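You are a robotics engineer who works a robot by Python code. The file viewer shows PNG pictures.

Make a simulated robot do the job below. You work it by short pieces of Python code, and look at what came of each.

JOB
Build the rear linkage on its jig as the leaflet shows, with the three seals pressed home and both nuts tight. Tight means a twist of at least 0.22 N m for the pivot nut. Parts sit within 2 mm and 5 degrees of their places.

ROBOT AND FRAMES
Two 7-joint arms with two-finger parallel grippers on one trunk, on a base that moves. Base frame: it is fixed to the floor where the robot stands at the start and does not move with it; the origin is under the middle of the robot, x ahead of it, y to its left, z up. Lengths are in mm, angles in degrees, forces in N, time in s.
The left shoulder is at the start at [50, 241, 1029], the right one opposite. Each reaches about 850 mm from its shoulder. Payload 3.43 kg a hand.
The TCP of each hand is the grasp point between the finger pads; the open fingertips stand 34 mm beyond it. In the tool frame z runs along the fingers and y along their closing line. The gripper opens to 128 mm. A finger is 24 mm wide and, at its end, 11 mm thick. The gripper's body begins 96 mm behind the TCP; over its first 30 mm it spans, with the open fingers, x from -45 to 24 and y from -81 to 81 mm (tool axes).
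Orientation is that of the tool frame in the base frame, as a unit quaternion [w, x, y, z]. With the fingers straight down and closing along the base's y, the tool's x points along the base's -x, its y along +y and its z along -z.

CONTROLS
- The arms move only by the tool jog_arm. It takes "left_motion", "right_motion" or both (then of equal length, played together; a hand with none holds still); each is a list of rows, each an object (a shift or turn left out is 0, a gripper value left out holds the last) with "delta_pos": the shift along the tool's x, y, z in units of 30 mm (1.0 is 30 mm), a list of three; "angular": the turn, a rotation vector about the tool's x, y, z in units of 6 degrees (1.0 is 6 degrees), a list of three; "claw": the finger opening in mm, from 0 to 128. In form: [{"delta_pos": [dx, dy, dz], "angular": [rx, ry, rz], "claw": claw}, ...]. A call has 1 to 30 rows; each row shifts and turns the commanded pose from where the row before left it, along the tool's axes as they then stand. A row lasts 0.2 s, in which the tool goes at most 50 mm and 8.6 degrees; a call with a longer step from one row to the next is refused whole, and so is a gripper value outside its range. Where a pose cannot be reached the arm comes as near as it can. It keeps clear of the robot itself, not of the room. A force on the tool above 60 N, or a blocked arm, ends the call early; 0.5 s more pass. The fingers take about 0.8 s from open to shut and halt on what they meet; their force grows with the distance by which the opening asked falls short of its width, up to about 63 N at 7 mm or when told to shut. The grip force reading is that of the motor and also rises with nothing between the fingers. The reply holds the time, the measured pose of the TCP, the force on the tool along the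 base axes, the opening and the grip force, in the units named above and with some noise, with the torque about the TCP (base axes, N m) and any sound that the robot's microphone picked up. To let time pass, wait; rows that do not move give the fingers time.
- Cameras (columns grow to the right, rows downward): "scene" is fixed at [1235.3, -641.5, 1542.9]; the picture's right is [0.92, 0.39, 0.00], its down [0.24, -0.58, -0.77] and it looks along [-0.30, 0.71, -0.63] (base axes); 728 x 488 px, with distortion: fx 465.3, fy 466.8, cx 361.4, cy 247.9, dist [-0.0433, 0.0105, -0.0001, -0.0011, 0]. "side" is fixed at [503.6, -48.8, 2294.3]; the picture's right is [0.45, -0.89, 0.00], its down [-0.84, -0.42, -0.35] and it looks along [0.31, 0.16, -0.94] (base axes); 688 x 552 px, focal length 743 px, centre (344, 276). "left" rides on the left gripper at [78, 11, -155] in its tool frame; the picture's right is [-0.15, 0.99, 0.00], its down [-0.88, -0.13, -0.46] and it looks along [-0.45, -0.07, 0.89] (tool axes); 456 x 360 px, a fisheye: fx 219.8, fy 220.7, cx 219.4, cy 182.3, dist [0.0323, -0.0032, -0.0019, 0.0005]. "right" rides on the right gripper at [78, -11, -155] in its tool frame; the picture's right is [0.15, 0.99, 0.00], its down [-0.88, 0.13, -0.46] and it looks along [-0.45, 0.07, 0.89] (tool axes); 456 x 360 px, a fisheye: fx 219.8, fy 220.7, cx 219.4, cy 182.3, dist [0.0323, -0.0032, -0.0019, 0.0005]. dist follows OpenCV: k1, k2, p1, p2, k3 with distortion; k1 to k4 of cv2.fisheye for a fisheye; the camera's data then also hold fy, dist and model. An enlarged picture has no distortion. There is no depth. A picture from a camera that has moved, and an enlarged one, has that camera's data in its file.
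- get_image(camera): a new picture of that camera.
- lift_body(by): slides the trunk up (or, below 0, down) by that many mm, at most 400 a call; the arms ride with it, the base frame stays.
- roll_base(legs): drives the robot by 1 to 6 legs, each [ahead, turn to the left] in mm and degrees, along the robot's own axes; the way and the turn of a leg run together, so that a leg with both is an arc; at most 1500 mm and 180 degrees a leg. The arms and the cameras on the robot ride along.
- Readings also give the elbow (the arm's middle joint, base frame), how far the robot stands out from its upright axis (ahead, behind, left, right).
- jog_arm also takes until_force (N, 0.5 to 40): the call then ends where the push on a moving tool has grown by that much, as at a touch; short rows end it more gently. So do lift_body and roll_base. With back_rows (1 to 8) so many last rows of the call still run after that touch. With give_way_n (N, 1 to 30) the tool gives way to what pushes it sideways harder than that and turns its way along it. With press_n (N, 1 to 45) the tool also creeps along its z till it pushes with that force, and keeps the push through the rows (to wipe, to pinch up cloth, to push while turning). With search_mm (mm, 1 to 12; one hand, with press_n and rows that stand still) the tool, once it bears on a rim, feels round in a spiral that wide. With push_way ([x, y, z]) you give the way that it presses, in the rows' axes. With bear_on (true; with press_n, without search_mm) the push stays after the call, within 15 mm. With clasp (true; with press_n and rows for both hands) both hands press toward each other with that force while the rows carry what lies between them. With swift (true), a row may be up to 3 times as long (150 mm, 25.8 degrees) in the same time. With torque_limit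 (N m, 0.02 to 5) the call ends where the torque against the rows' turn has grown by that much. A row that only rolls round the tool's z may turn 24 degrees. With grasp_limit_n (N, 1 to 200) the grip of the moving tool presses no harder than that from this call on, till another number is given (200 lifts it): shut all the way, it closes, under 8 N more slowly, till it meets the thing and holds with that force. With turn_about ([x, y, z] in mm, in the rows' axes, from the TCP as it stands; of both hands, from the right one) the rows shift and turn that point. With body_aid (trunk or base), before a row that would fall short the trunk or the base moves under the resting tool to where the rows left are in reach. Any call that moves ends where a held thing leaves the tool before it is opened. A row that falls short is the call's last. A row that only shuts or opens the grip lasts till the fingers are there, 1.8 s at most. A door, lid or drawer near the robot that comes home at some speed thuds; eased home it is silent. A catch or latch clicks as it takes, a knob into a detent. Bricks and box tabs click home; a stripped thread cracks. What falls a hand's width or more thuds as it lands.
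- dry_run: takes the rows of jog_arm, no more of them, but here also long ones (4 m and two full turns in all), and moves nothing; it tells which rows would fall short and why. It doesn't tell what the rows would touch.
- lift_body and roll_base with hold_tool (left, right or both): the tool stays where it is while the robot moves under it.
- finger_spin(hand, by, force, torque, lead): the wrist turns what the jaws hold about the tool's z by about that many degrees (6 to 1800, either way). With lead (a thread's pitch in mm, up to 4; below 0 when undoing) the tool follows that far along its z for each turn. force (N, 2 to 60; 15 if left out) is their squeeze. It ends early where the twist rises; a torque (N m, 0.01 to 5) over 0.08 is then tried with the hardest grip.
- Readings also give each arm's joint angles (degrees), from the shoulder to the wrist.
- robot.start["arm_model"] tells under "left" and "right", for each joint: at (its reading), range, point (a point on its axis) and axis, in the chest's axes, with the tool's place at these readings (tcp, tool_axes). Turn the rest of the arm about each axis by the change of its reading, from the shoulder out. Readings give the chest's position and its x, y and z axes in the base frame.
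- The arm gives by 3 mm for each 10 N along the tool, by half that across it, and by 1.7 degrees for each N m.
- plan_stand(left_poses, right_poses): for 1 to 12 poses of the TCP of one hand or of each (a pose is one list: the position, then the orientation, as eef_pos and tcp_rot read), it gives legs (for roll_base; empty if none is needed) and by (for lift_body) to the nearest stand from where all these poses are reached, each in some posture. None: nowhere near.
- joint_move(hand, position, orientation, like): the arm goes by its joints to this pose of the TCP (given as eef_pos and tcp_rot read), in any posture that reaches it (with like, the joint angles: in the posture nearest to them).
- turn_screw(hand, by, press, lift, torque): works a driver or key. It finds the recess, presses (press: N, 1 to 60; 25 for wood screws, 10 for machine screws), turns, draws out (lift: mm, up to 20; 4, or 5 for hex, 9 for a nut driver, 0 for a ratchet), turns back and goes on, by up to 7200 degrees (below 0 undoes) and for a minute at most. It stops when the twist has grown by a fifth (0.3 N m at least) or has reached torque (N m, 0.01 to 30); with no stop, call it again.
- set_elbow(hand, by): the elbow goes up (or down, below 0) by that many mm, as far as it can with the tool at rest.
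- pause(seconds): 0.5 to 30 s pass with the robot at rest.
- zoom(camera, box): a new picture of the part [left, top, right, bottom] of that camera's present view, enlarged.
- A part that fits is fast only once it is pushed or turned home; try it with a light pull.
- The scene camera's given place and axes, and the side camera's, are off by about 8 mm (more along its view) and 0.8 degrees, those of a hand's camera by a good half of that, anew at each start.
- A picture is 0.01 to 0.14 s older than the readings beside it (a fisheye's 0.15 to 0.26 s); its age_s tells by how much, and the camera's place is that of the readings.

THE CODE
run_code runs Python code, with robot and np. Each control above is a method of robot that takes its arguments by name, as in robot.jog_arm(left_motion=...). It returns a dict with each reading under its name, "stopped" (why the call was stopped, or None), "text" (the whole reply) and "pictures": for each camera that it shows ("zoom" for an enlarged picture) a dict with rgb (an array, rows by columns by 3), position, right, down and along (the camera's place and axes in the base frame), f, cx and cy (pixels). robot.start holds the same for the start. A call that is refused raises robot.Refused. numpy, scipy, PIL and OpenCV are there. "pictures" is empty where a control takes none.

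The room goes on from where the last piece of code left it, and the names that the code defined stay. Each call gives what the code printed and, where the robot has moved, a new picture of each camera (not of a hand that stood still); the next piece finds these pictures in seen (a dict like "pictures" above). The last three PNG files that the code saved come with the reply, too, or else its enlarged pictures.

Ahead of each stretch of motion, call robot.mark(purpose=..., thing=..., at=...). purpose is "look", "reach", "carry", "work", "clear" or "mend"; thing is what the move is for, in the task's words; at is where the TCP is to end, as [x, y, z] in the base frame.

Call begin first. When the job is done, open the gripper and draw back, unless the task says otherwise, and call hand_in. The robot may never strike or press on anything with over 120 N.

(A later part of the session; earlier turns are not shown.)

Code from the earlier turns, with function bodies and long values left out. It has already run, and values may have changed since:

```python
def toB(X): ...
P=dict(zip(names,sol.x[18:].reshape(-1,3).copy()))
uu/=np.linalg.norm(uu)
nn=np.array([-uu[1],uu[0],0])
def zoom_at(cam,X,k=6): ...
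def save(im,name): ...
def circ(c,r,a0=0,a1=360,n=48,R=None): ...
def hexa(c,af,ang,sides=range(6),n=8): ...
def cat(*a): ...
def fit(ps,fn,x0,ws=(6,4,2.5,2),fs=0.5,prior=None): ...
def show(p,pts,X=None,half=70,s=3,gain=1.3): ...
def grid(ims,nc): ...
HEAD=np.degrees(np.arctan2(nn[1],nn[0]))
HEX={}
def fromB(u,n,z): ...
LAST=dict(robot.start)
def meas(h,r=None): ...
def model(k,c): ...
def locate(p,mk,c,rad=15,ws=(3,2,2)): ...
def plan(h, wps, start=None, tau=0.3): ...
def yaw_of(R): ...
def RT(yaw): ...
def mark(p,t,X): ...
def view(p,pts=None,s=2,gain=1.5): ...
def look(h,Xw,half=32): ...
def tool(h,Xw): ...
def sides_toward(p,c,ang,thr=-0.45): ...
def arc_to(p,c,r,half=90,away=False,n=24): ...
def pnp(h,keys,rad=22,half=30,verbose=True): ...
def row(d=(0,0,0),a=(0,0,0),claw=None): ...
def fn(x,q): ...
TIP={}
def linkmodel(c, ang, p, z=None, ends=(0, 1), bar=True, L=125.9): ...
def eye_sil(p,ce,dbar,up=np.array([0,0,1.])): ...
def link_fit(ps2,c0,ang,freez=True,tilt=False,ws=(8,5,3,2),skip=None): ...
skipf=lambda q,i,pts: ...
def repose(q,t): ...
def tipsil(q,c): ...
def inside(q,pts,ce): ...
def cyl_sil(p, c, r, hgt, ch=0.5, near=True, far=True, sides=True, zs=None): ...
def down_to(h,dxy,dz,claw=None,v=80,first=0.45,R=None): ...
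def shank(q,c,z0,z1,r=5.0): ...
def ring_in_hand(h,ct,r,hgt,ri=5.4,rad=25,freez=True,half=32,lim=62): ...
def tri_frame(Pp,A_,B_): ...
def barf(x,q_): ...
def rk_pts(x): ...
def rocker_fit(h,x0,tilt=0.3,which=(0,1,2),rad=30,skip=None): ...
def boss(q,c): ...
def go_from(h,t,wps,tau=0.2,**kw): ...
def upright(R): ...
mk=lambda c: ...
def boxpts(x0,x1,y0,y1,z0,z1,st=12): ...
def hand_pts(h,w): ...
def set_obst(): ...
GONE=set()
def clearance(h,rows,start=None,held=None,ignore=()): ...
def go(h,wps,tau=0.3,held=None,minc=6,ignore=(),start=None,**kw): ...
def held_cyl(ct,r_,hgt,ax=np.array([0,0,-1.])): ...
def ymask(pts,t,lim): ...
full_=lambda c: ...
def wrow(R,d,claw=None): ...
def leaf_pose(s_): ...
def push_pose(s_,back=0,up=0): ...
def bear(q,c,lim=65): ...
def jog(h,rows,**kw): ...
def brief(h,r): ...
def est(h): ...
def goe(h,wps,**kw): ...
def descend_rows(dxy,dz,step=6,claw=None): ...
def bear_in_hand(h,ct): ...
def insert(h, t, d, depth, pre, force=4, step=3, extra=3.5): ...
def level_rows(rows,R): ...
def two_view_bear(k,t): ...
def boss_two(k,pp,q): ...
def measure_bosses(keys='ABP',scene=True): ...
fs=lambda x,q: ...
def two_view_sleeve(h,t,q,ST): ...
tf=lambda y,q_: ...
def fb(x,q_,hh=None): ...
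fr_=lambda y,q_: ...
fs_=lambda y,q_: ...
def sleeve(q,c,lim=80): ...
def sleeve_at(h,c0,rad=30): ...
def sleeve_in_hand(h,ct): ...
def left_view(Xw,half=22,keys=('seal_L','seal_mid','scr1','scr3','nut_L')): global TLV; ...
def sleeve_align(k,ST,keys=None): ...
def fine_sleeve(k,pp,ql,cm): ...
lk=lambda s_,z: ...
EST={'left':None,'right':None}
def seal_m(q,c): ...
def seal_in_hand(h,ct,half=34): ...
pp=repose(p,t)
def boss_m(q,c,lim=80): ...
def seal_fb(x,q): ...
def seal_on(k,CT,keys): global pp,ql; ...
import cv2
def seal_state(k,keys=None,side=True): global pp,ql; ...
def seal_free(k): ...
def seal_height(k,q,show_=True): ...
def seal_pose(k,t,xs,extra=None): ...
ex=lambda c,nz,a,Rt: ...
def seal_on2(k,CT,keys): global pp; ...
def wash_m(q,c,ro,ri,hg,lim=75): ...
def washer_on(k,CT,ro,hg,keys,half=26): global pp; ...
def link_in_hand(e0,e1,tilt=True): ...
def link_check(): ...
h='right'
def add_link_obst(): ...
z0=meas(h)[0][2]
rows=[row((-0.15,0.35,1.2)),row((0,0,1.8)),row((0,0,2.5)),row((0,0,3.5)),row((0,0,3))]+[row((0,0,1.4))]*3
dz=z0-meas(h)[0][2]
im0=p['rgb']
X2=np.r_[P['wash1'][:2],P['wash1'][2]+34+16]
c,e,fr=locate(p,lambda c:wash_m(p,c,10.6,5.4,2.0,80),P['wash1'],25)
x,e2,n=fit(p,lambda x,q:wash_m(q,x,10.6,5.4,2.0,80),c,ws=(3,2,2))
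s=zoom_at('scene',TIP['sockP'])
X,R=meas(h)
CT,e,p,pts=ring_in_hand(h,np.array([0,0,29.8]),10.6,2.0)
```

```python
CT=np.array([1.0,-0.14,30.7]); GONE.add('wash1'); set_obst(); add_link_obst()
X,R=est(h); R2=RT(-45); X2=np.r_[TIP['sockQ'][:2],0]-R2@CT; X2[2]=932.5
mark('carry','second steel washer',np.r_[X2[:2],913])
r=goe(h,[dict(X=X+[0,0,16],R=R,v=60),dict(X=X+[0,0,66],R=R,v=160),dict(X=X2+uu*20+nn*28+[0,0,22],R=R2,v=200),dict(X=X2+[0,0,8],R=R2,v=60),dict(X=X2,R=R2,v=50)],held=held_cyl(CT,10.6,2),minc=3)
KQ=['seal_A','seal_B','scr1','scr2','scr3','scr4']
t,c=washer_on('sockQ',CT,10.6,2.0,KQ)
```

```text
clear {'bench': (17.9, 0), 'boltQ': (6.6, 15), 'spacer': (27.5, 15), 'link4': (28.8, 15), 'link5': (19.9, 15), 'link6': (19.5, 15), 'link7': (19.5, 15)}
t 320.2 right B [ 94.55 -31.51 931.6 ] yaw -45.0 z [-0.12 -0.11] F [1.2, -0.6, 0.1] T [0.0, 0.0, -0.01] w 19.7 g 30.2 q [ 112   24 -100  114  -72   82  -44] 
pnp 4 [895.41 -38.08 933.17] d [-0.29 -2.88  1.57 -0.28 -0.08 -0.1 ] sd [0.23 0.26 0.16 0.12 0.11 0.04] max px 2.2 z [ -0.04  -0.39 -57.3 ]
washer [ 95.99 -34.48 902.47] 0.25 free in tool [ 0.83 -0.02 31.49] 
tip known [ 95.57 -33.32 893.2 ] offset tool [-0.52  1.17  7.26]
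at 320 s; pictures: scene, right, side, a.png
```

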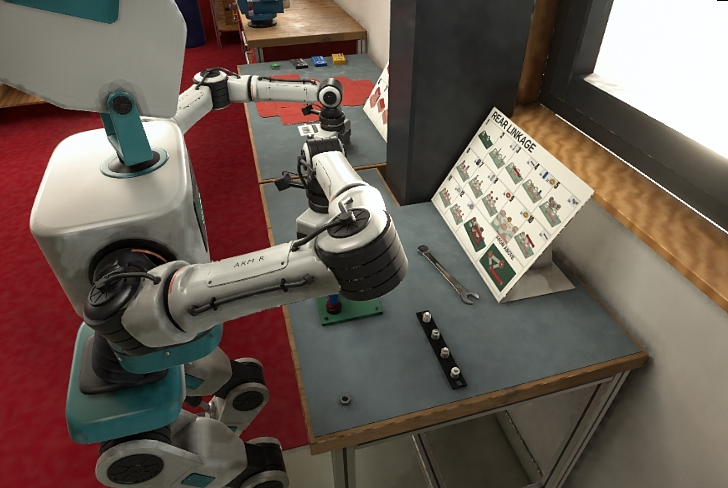

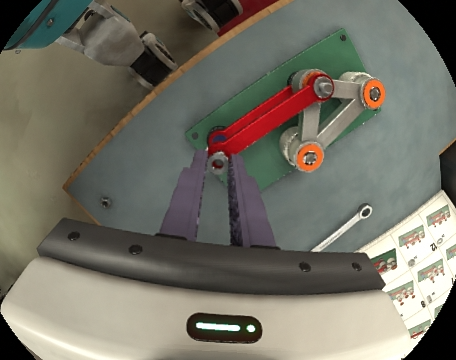

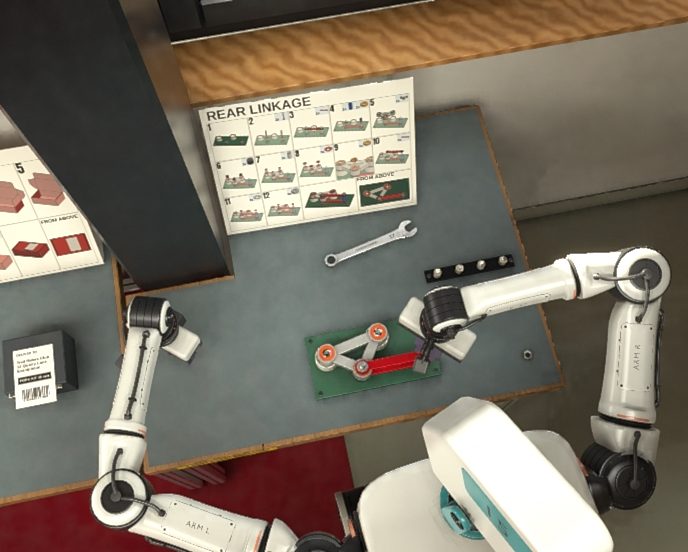

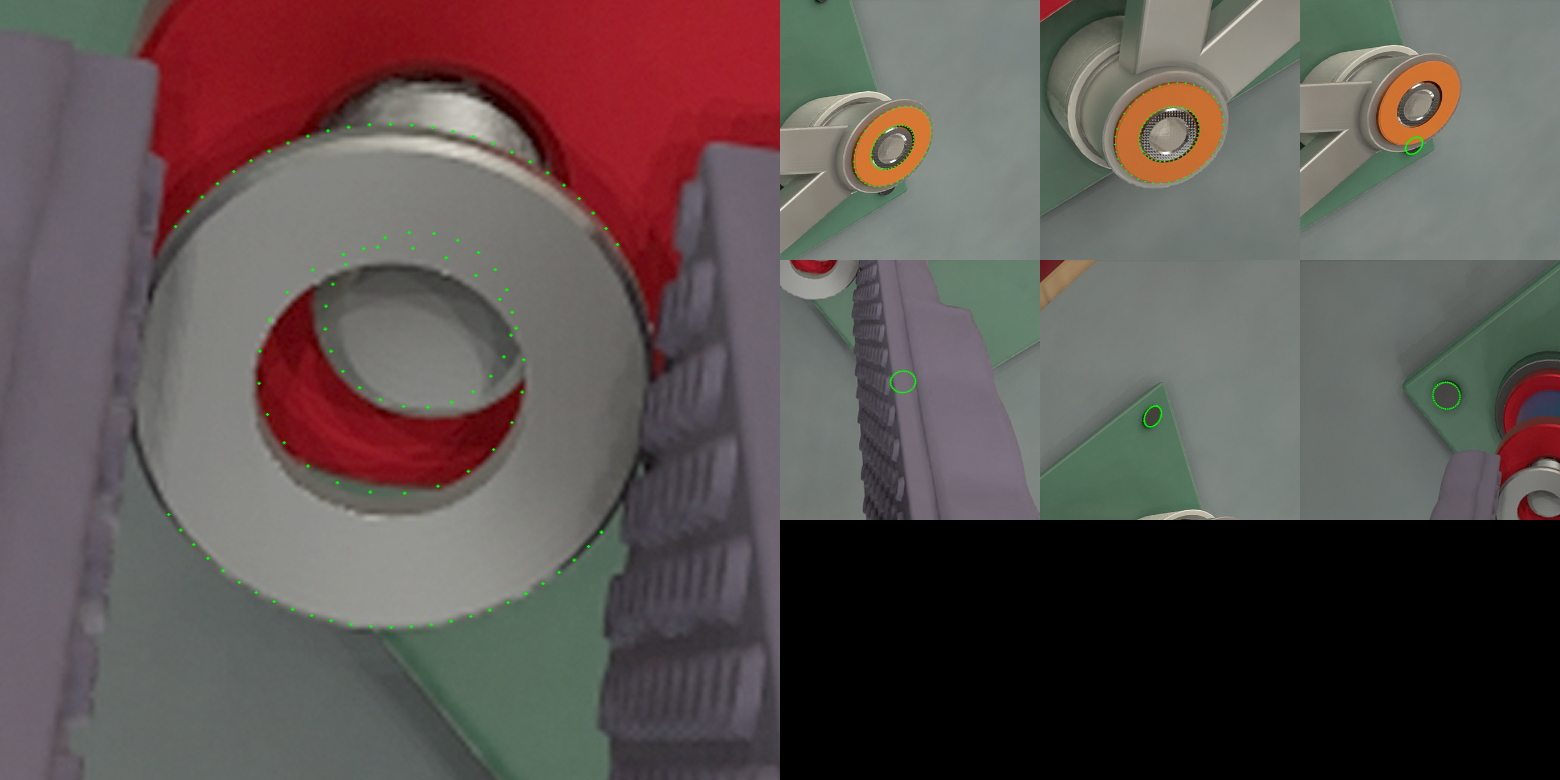

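```python
r=jog(h,[row((-0.45,1.5,2)),row((0,0,2.2)),row((0,0,1.3))],until_force=3)
KQ=['seal_A','seal_B','scr3','scr4','nut_R']
t,c=washer_on('sockQ',CT,10.6,2.0,KQ)
```

```text
t 321.1 right B [ 95.82 -30.87 928.4 ] yaw -45.0 z [-0.12 -0.11] F [1.2, -0.2, -0.7] T [0.02, 0.0, -0.03] w 19.7 g 30.2 q [ 111   24 -100  114  -73   82  -44] 
pnp 5 [895.77 -37.41 927.91] d [-1.23 -1.61 -0.49  0.08 -0.14 -0.03] sd [0.2  0.33 0.1  0.11 0.11 0.02] max px 2.8 z [  0.02  -0.03 -57.3 ]
washer [ 95.56 -33.65 897.21] 0.23 free in tool [ 1.07 -0.02 30.88] 
tip known [ 95.57 -33.32 893.2 ] offset tool [-0.23  0.23  2.01]
at 321 s; pictures: scene, right, side, a.png
```

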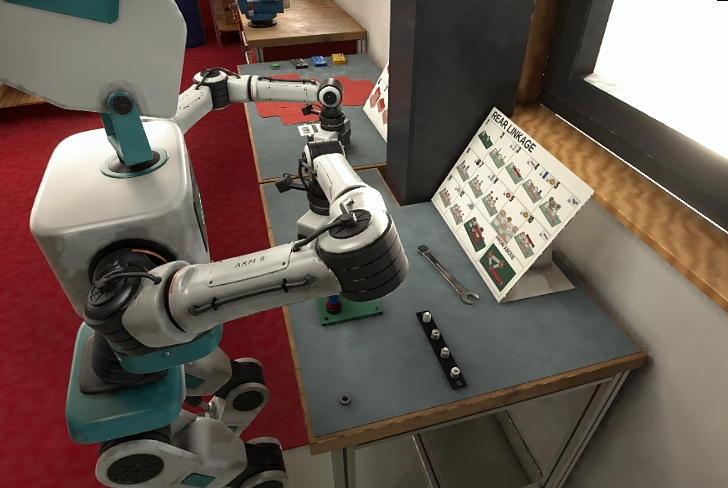

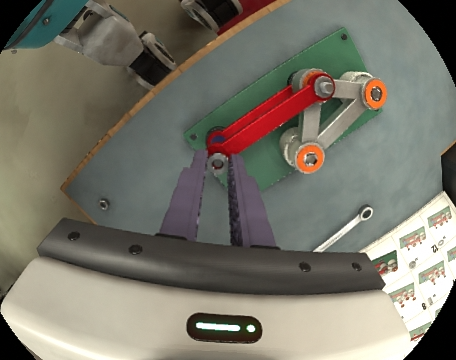

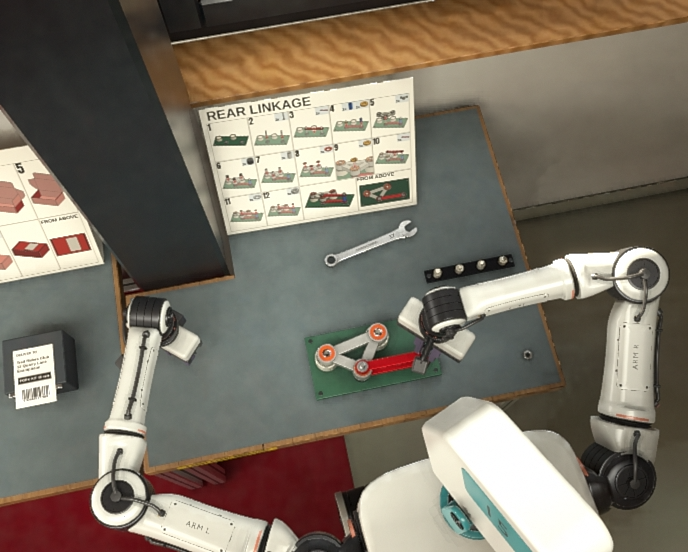

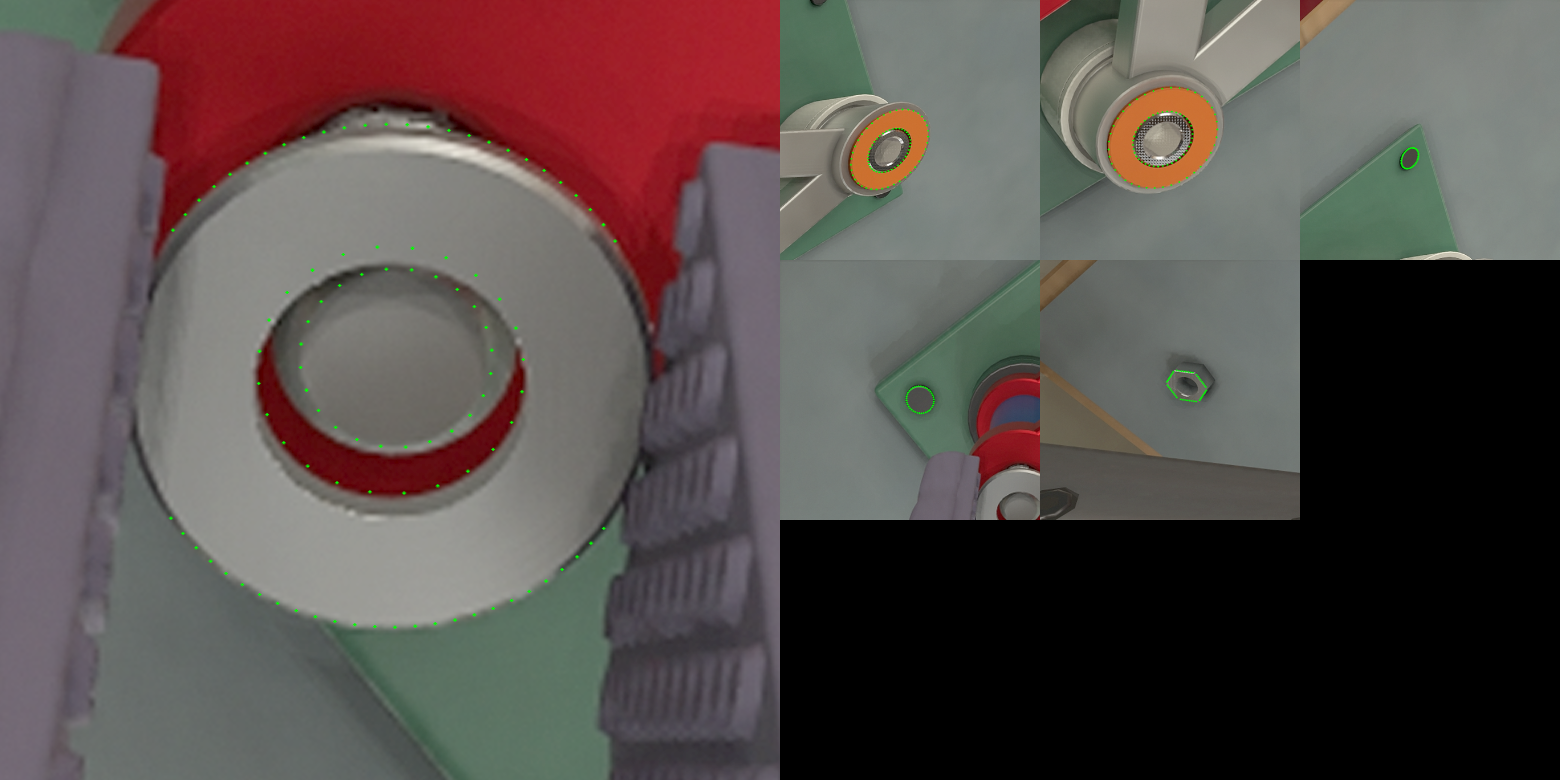

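```python
z0=meas(h)[0][2]
rows=[row((-0.15,0.15,1.2)),row((0,0,1.8)),row((0,0,2.5)),row((0,0,3.5)),row((0,0,3.3))]+[row((0,0,1.4))]*3
r=jog(h,rows,until_force=4); dz=z0-meas(h)[0][2]; print('down',dz)
assert dz>11
X,R=meas(h); EST[h]=(X,RT(-45)); mark('clear','second steel washer',X+[0,0,32])
r=jog(h,[row(claw=31)],grasp_limit_n=200)
p=look(h,TIP['sockQ']-[0,0,12],26); im0=p['rgb']; save(im0,'a.png')
X2=np.r_[P['nut_R'][:2],857]; print(toB(P['nut_R']))
for yw in (-15.6,-75.6):
    wps=[dict(X=X+[0,0,38],R=RT(-45),v=110),dict(X=fromB(210,-45,940),R=RT((yw-45)/2),v=220),dict(X=X2+[0,0,40],R=RT(yw),v=200),dict(X=X2,R=RT(yw),v=90)]
    rows,c=plan(h,wps,start=EST[h]); print(yw,clearance(h,rows,EST[h],None,()),robot.dry_run(right_motion=rows[:30])['text'][:300])
```

```text
t 323.5 right B [ 95.04 -30.24 913.3 ] yaw -45.0 z [0. 0.] F [0.5, -0.5, 1.3] T [0.0, 0.01, -0.04] w 19.7 g 30.4 q [ 109   24 -101  114  -75   80  -44] STOP
  > stopped in row 8 (
down 15.100000000000023
t 324.2 right B [ 94.93 -30.54 913.3 ] yaw -45.0 z [0.35 0.09] F [0.4, 0.6, -0.4] T [0.0, -0.05, 0.01] w 30.7 g 0.0 q [ 110   24 -101  114  -75   80  -43] 
[313.85 -62.02 807.46]
-15.6 {'bench': (23.6, 13), 'boltQ': (8.1, 1), 'spacer': (8.9, 0), 'link4': (18.4, 0), 'link5': (4.4, 0), 'link6': (0.3, 0), 'link7': (0.3, 0)} every row is in reach
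-75.6 {'bench': (23.6, 13), 'boltQ': (8.1, 1), 'spacer': (8.9, 0), 'link4': (18.4, 0), 'link5': (4.4, 0), 'link6': (0.3, 0), 'link7': (0.3, 0)} every row is in reach
at 324 s; pictures: scene, right, side, a.png
```

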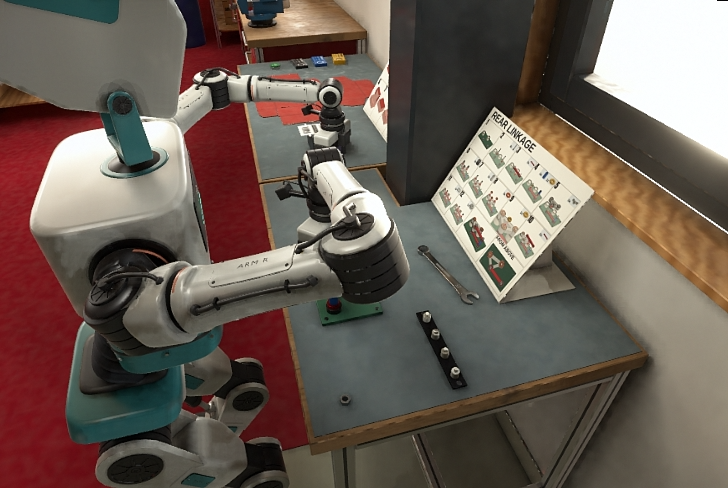

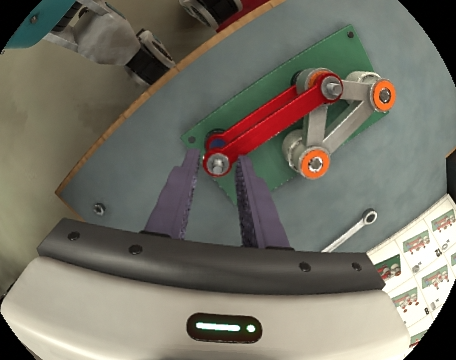

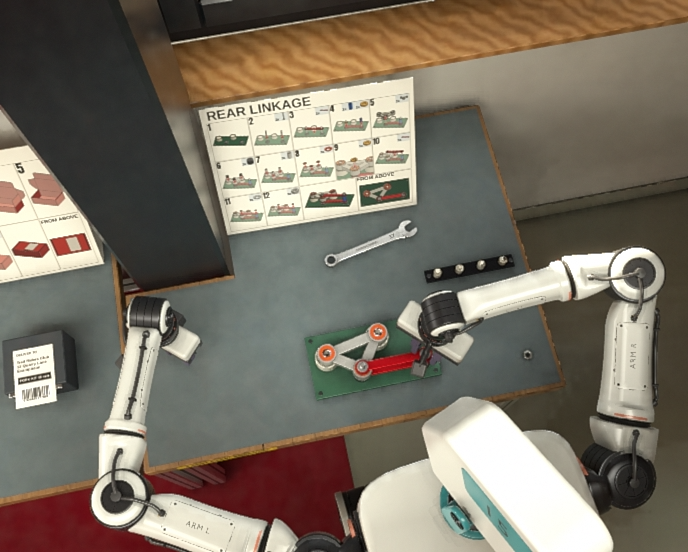

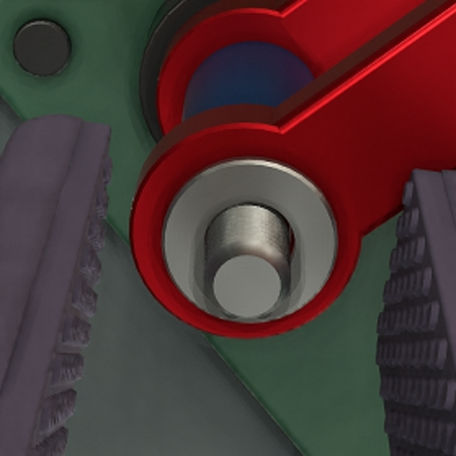

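```python
yw=-15.6; mark('reach','outer nut',X2)
wps=[dict(X=X+[0,0,38],R=RT(-45),v=110),dict(X=fromB(210,-45,940),R=RT((yw-45)/2),v=220),dict(X=X2+[0,0,40],R=RT(yw),v=200),dict(X=X2,R=RT(yw),v=90)]
r=goe(h,wps,ignore=('link5','link6','link7'),minc=4); EST[h]=None
ims=[]
for h_,k in (('left','nut_L'),('right','nut_R')):
    p=look(h_,P[k],22); c,e,fr=locate(p,lambda c:model(k,c),P[k],25)
    x,e2,n=fit(p,lambda x,q:hexa(np.r_[x[:2],c[2]],16.9,x[2]),np.r_[c[:2],HEX[k][4]],ws=(3,2,2))
    print(k,tool(h_,np.r_[x[:2],c[2]]),x[2],e2,'tool y',HEAD+90+yaw_of(meas(h_)[1])); ims.append(show(p,hexa(np.r_[x[:2],c[2]],16.9,x[2])[0],c,110,3,1.5))
save(grid(ims,2),'a.png')
```

```text
clear {'bench': (23.6, 13), 'boltQ': (8.1, 1), 'spacer': (8.8, 0), 'link4': (18.4, 0)}
t 327.2 right B [315.55 -63.25 855.2 ] yaw -15.7 z [-0.18  0.31] F [0.7, 0.0, 0.6] T [0.02, -0.01, -0.02] w 30.7 g 0.2 q [ 104   72 -107  136  -90   84  -96] 
nut_L [-2.12  1.41 51.38] 26.83971792961426 0.2773809051839634 tool y 87.82256444628572
nut_R [-2.26  3.17 47.76] 52.90271004499933 0.16736510695627296 tool y 112.73213564356993
at 327 s; pictures: scene, right, side, a.png
```

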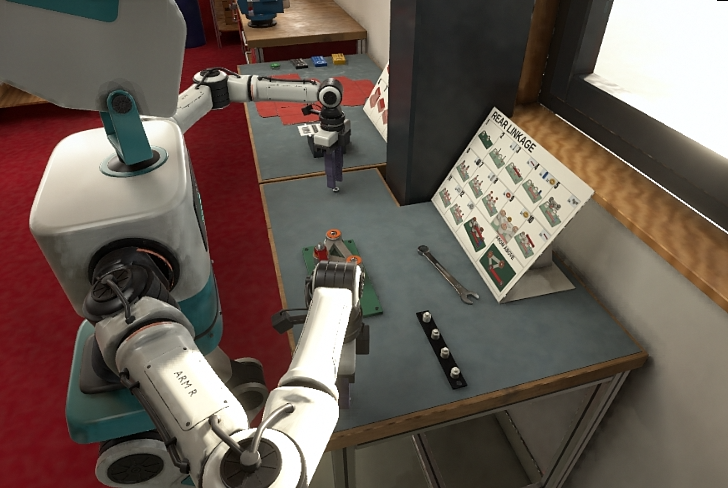

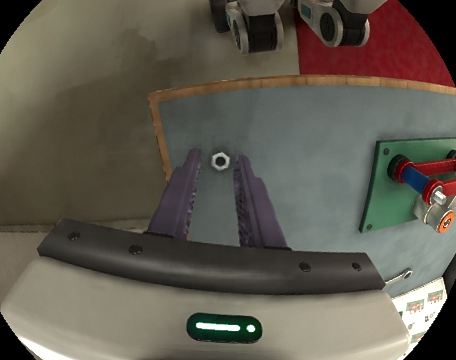

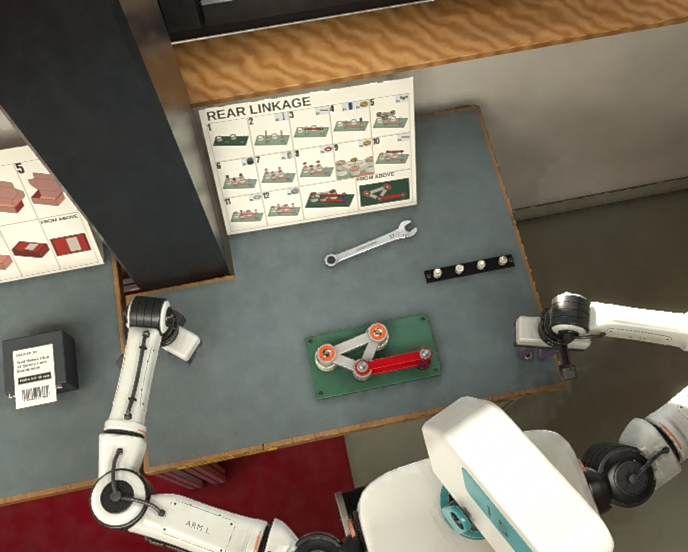

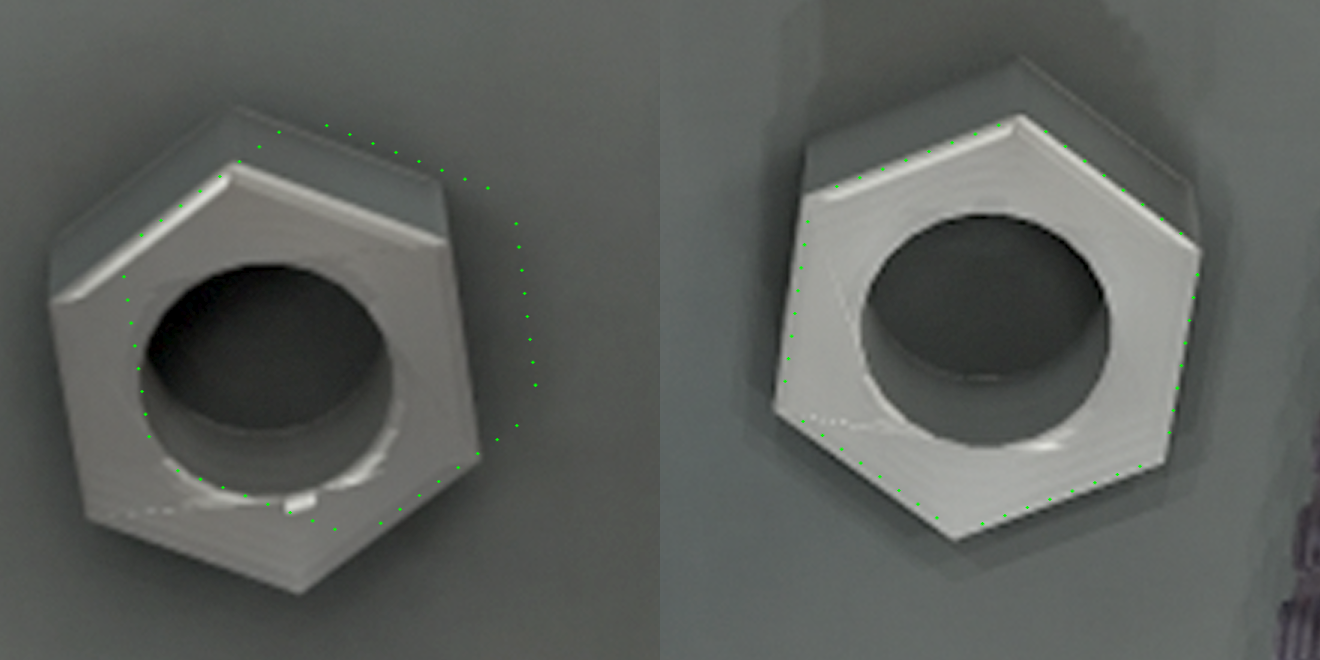

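```python
def nut_m(q,c,ang,sides=None):
    c=np.asarray(c); near=sides_toward(q,c,ang,0.3); al=list(range(6)) if sides is None else sides
    return cat(hexa(c-[0,0,0.4],17.0,ang,al),hexa(c-[0,0,7.6],17.0,ang,[i for i in near if i in al]),circ(c,5.35,n=32),arc_to(q,c-[0,0,8],5.35,50,True,12))
def nut_free(h_,c0,ang,px=None,half=22):
    p=look(h_,c0,half); c,e,fr=locate(p,lambda c:nut_m(p,c,ang),c0,30,ws=(4,3,2))
    x,e2,n=fit(p,lambda x,q:nut_m(q,x[:3],x[3]),np.r_[c,ang],ws=(3,2,2))
    print('fixed',tool(h_,c),round(e,2),'free',tool(h_,x[:3]),round(x[3],1),round(e2,2))
    return tool(h_,c),tool(h_,x[:3]),x[3],show(p,nut_m(p,x[:3],x[3])[0],c,110,3,1.5)
X,R=meas('left'); NL=nut_free('left',X+R@np.array([-3.9,-1.2,50.5]),27.5)
X,R=meas('right'); NR=nut_free('right',X+R@np.array([-2.2,3.1,47]),52.9)
save(grid([NL[3],NR[3]],2),'a.png')
```

```text
fixed [-3.68 -1.52 50.5 ] 0.4 free [-1.74 -1.41 45.38] 27.7 0.48
fixed [-2.18  3.04 47.  ] 0.48 free [-1.13  2.82 44.12] 53.1 0.29
at 327 s; pictures: a.png
```

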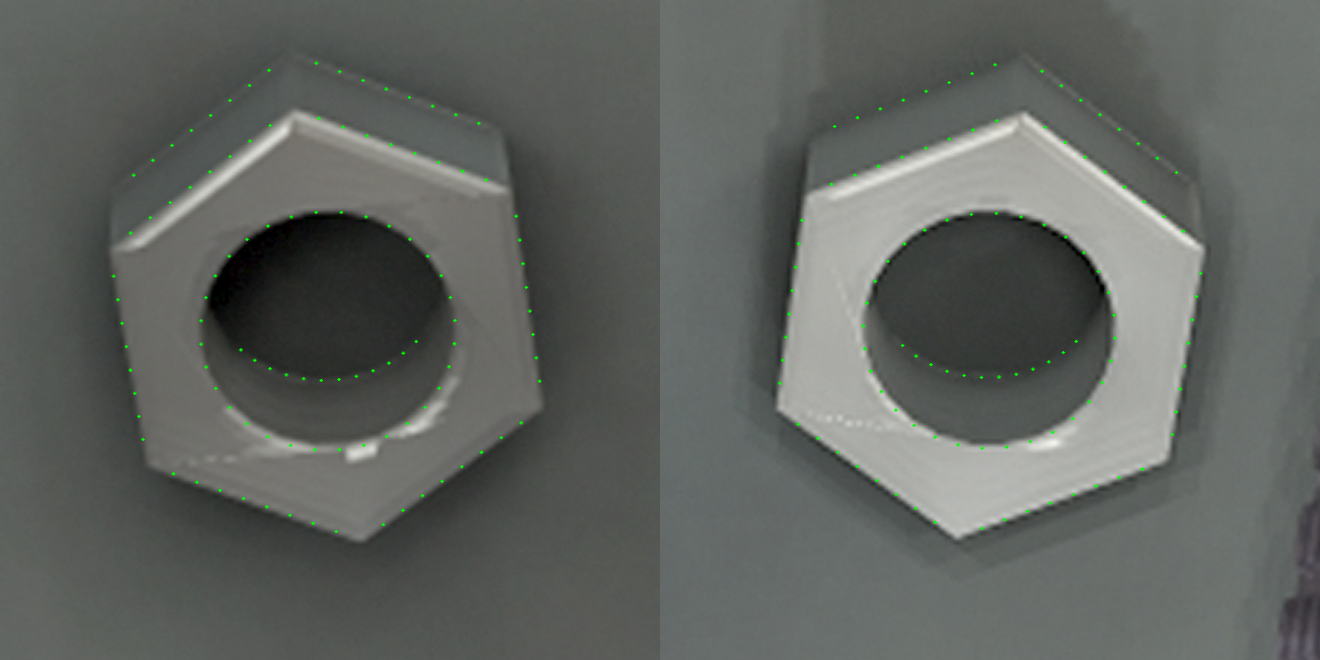

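```python
h='left'; EST[h]=None; X,R=meas(h); mark('reach','pivot nut',X+R@np.array([-2.7,-1.45,18.5]))
r=jog(h,descend_rows((-2.6,-1.45),18.0,claw=25))
X,R=meas(h); NL=nut_free(h,X+R@np.array([0,0,30]),27.7)
s=zoom_at('scene',P['nut_L'])
def finger_pts(X,R,w):
    return np.array([X+R@np.array([x_,sg*y_,34]) for sg in (-1,1) for y_ in (w/2,w/2+11) for x_ in np.linspace(-12,12,5)])
ct=np.array([-0.2,0,30.]); Xe=P['nut_L']-R@ct
save(grid([NL[3],show(s,np.vstack([finger_pts(Xe,R,25),hexa(P['nut_L'],17,27.7,n=3)[0]]),P['nut_L'],55,6,1.5)],2),'a.png')
```

```text
t 328.3 left B [-379.38   78.77  839.9 ] yaw -40.6 z [-0.45  0.24] F [0.3, 0.1, -0.2] T [-0.02, 0.02, -0.03] w 25.0 g 0.0 q [ 91  60 -97  82  91 -85 -23] 
fixed [ 0.39  0.85 30.01] 0.49 free [ 0.89  0.88 28.67] 27.6 0.47
at 328 s; pictures: scene, left, side, a.png
```

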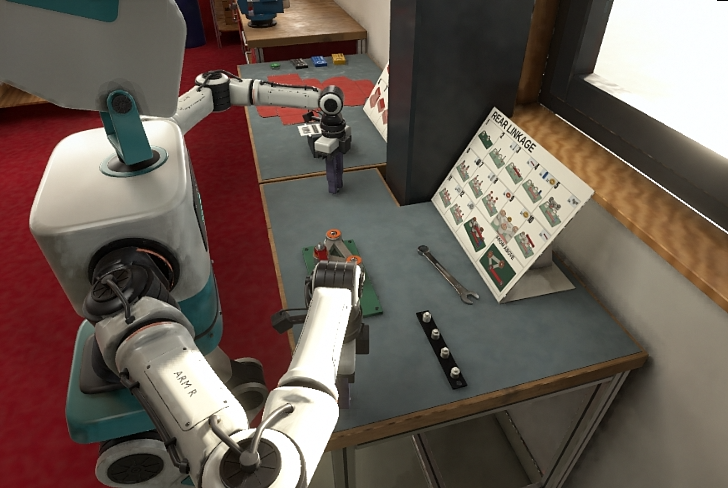

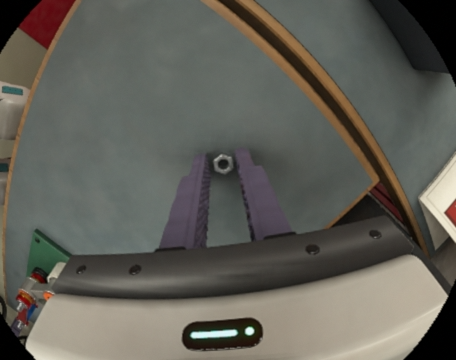

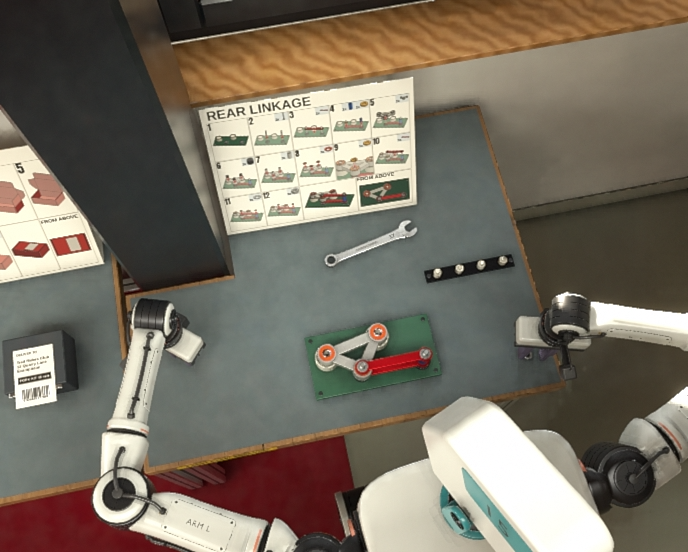

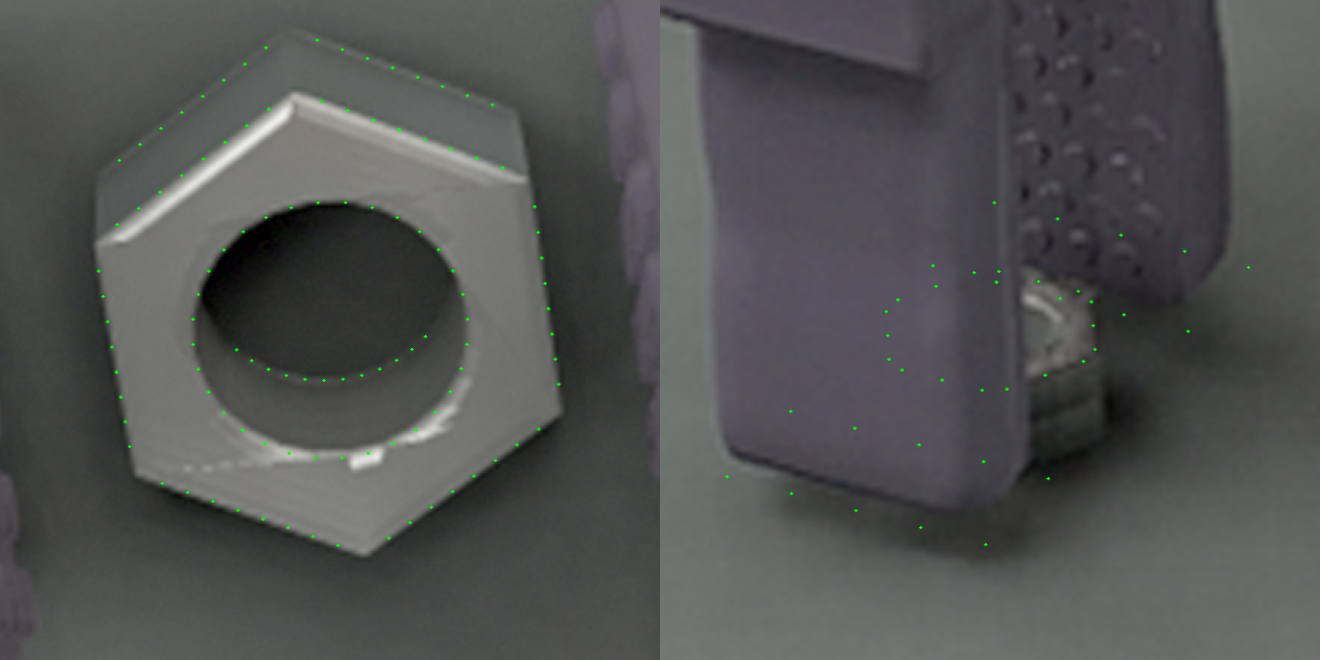

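```python
r=jog(h,[row((-0.35,0.8,1.8)),row((0,0,1.3)),row(claw=0)],grasp_limit_n=30)
def nut_in_hand(h_,ct,ang=None):
    X,R=meas(h_); c0=X+R@ct; p=look(h_,c0,22); ang=HEAD+90+yaw_of(R) if ang is None else ang
    nv=np.radians(ang+60*(np.arange(6)+1)); sd=[i for i in range(6) if abs(np.cos(nv[i])*R[0,1]+np.sin(nv[i])*R[1,1])<0.8]
    c,e,fr=locate(p,lambda c:nut_m(p,c,ang,sd),c0,20,ws=(4,3,2))
    x,e2,n=fit(p,lambda x,q:nut_m(q,x[:3],x[3],sd),np.r_[c,ang],ws=(3,2,2))
    print('nut fixed',tool(h_,c),round(e,2),'free',tool(h_,x[:3]),round(x[3]-ang,1),round(e2,2))
    return tool(h_,c),p,nut_m(p,c,ang,sd)[0]
CT,p,pts=nut_in_hand(h,np.array([0,0,28.7]))
s=zoom_at('scene',P['nut_L']); X,R=meas(h); Xe=P['nut_L']-R@CT
save(grid([show(p,pts,X+R@CT,110,3,1.5),show(s,np.vstack([finger_pts(Xe,R,17),hexa(P['nut_L'],17,27.7,n=3)[0]]),P['nut_L'],55,6,1.5)],2),'a.png')
```

```text
t 330.1 left B [-378.33   81.38  837.2 ] yaw -40.4 z [-0.45  0.24] F [0.2, -0.7, -0.3] T [0.01, 0.0, -0.01] w 16.2 g 30.3 q [ 91  60 -97  82  91 -84 -23] 
nut fixed [ 0.06 -0.01 28.7 ] 0.26 free [ 1.04  0.06 26.26] -2.8 0.44
at 330 s; pictures: scene, left, side, a.png
```

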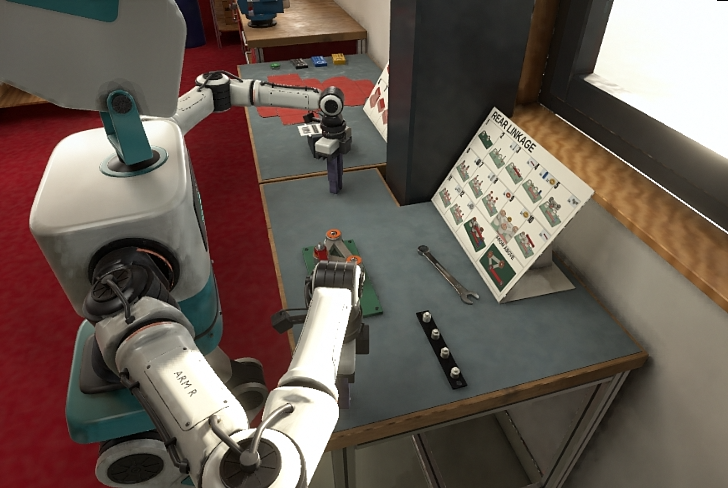

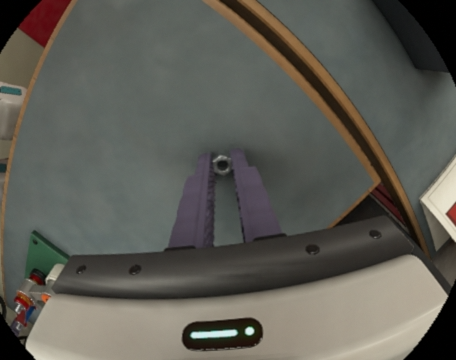

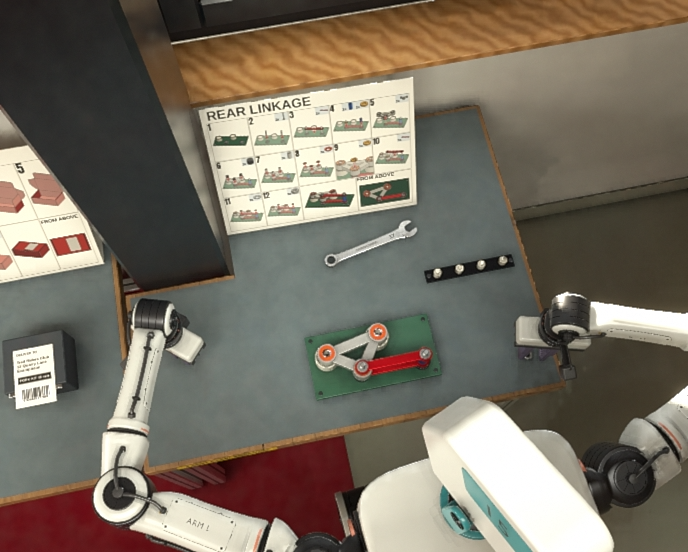

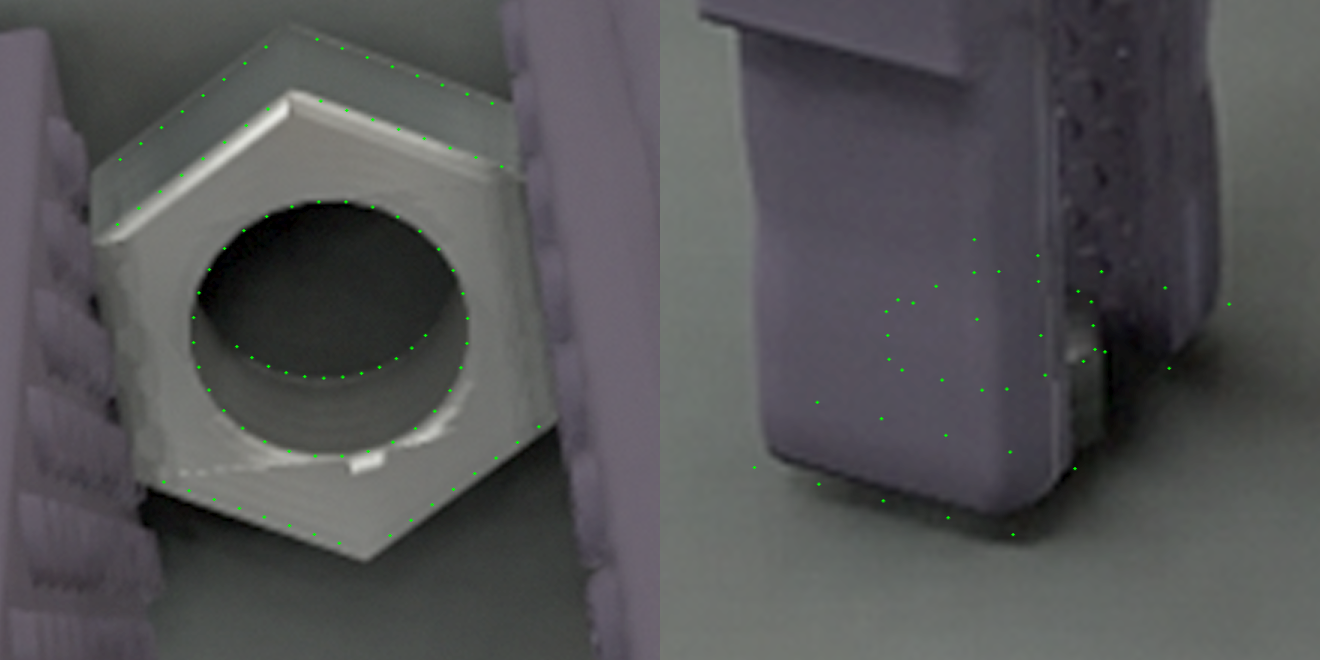

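```python
CT=np.array([-0.15,0,29.2])
X,R=est(h); R2=RT(-15); X2=np.r_[TIP['sockP'][:2],0]-R2@CT; X2[2]=936
mark('carry','pivot nut',np.r_[X2[:2],929])
r=goe(h,[dict(X=X+[0,0,55],R=R,v=150),dict(X=fromB(-220,25,955),R=RT(-28),v=240),dict(X=X2-uu*25+nn*6+[0,0,20],R=R2,v=200),dict(X=X2+[0,0,8],R=R2,v=60),dict(X=X2,R=R2,v=50)],held=held_cyl(CT,9.8,8),minc=3)
def nut_on(k,CT,keys):
    global pp
    t,ims=pnp(h,keys); ct,p,pts=nut_in_hand(h,CT); pp=repose(p,t); c=t[0]+t[1]@ct
    print('nut',toB(c),'offset tool',t[1].T@(TIP[k]-(t[0]+t[1]@(ct+[0,0,8]))))
    sil=cat(circ(TIP[k],3.9,n=24),arc_to(pp,TIP[k]-[0,0,1.2],5.0,80,True,16))[0]
    save(grid([show(pp,np.vstack([sil,circ(c,5.35,n=24)[0]]),c,110,3.5,1.5)]+[cv2.resize(grid(ims,3),None,fx=0.57,fy=0.57)],2),'a.png')
    return t,c
KPn=['seal_A','seal_B','scr1','scr2','scr3','scr4']
t,c=nut_on('sockP',CT,KPn); print([l for l in LAST['text'].split('\n') if 'allow' in l])
```

```text
clear {'bench': (0.9, 0), 'boltP': (5.6, 17), 'bossP': (32.8, 17), 'link0': (19.8, 17), 'link1': (19.8, 17), 'link2': (23.5, 17), 'link3': (31.9, 17)}
t 333.7 left B [-29.59 -33.93 935.3 ] yaw -15.3 z [ 0.02 -0.11] F [0.5, -0.7, -0.6] T [0.04, 0.02, 0.02] w 16.2 g 30.0 q [104  28 -91 114 103 -90  66] 
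pnp 4 [815.17  61.03 935.34] d [-1.43  0.53  0.04 -0.17  0.42 -0.  ] sd [0.27 0.66 0.2  0.18 0.12 0.08] max px 1.8 z [ -0.4   -0.28 -57.3 ]
nut fixed [-0.22 -0.03 29.2 ] 0.59 free [ 0.85  0.08 26.46] -0.9 0.28
nut [-30.82 -34.77 906.14] offset tool [-1.79  0.09  4.93]
Traceback (most recent call last):
  File "code168", line 13, in <module>
    t,c=nut_on('sockP',CT,KPn); print([l for l in LAST['text'].split('\n') if 'allow' in l])
        ~~~~~~^^^^^^^^^^^^^^^^
  File "code168", line 10, in nut_on
    save(grid([show(pp,np.vstack([sil,circ(c,5.35,n=24)[0]]),c,110,3.5,1.5)]+[cv2.resize(grid(ims,3),None,fx=0.57,fy=0.57)],2),'a.png')
               ~~~~^^^^^^^^^^^^^^^^^^^^^^^^^^^^^^^^^^^^^^^^^^^^^^^^^^^^^^^^
  File "code12", line 48, in show
    im,M=crop(p,X,half,s,gain); im=np.ascontiguousarray(im)
         ~~~~^^^^^^^^^^^^^^^^^
  File "code11", line 19, in crop
    im=cv2.warpAffine(p['rgb'],M,(2*half*s,2*half*s),flags=cv2.INTER_CUBIC)
cv2.error: OpenCV(4.12.0) :-1: error: (-5:Bad argument) in function 'warpAffine'
> Overload resolution failed:
>  - Can't parse 'dsize'. Sequence item with index 0 has a wrong type
>  - Can't parse 'dsize'. Sequence item with index 0 has a wrong type
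at 334 s; pictures: scene, left, side, 1161_zoom.png, 1162_zoom.png, 1163_zoom.png
```

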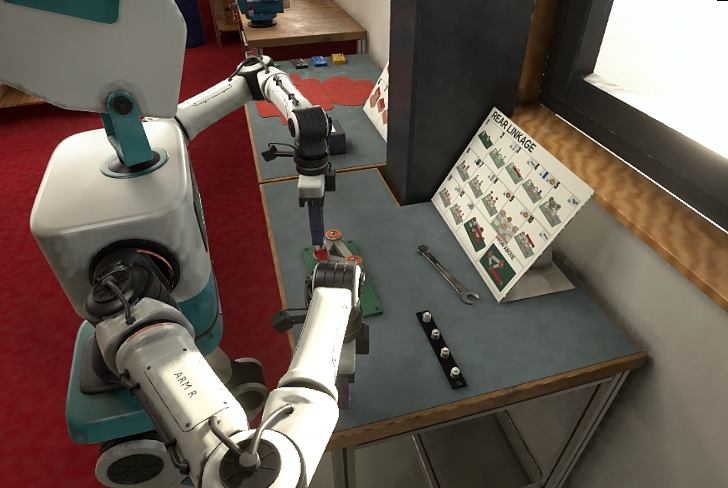

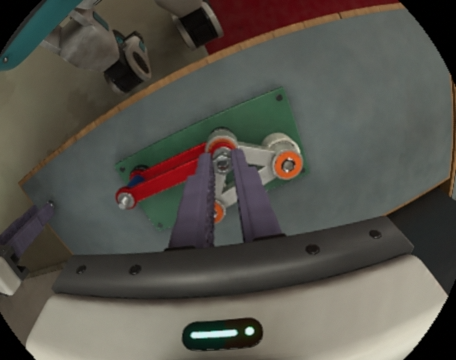

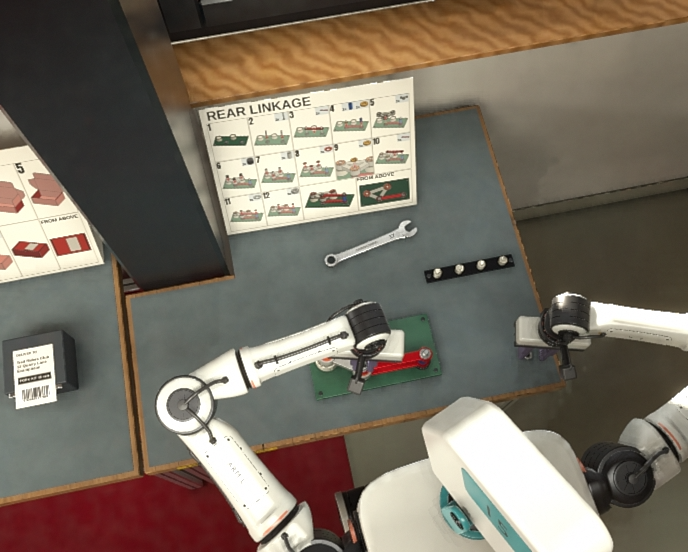

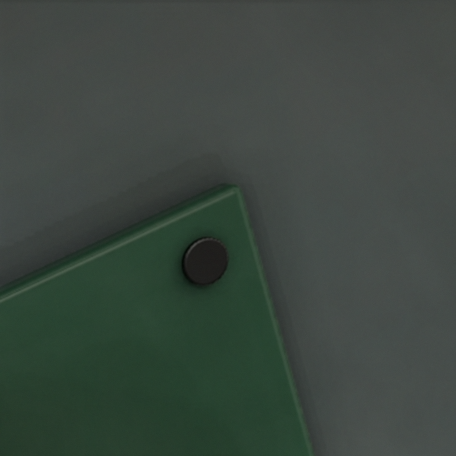

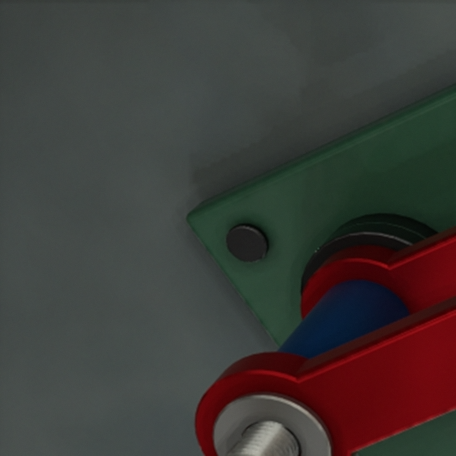

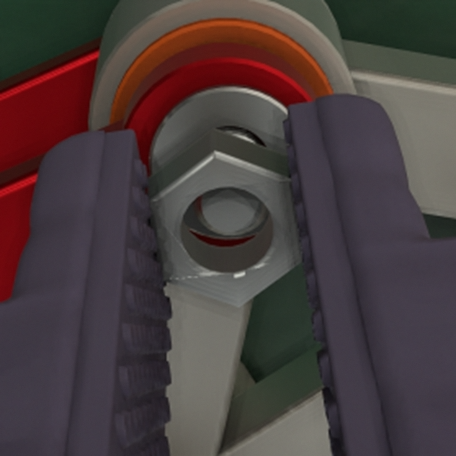

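```python
def nut_on(k,CT,keys):
    global pp
    t,ims=pnp(h,keys); ct,p,pts=nut_in_hand(h,CT); pp=repose(p,t); c=t[0]+t[1]@ct
    cb=t[0]+t[1]@(ct+[0,0,8])
    tp,e,fr=locate(pp,lambda q:arc_to(pp,q-[0,0,1.2],5.0,55,True,24),TIP[k],4)
    print('nut',toB(c),'offset known',t[1].T@(TIP[k]-cb),'seen',t[1].T@(tp-cb),round(e,2))
    sil=cat(circ(tp,3.9,n=24),arc_to(pp,tp-[0,0,1.2],5.0,80,True,16))[0]
    save(grid([show(pp,np.vstack([sil,circ(c,5.35,n=24)[0]]),c,100,4,1.5)]+[cv2.resize(grid(ims,3),None,fx=0.57,fy=0.57)],2),'a.png')
    return t,c
t,c=nut_on('sockP',CT,KPn); print([l for l in LAST['text'].split('\n') if 'allow' in l])
```

```text
pnp 5 [814.63  61.16 935.27] d [-1.97  0.66 -0.03 -0.21  0.18 -0.05] sd [0.27 0.48 0.3  0.15 0.13 0.06] max px 1.8 z [ -0.16  -0.32 -57.3 ]
nut fixed [-0.21 -0.03 29.2 ] 0.54 free [ 0.88  0.09 26.38] -0.8 0.3
nut [-31.18 -35.03 906.07] offset known [-2.09 -0.16  4.86] seen [-2.17 -0.49  4.86] 0.67
["left joints allow a turn about the tool's z of: [240.0, -110.0]"]
at 334 s; pictures: a.png
```

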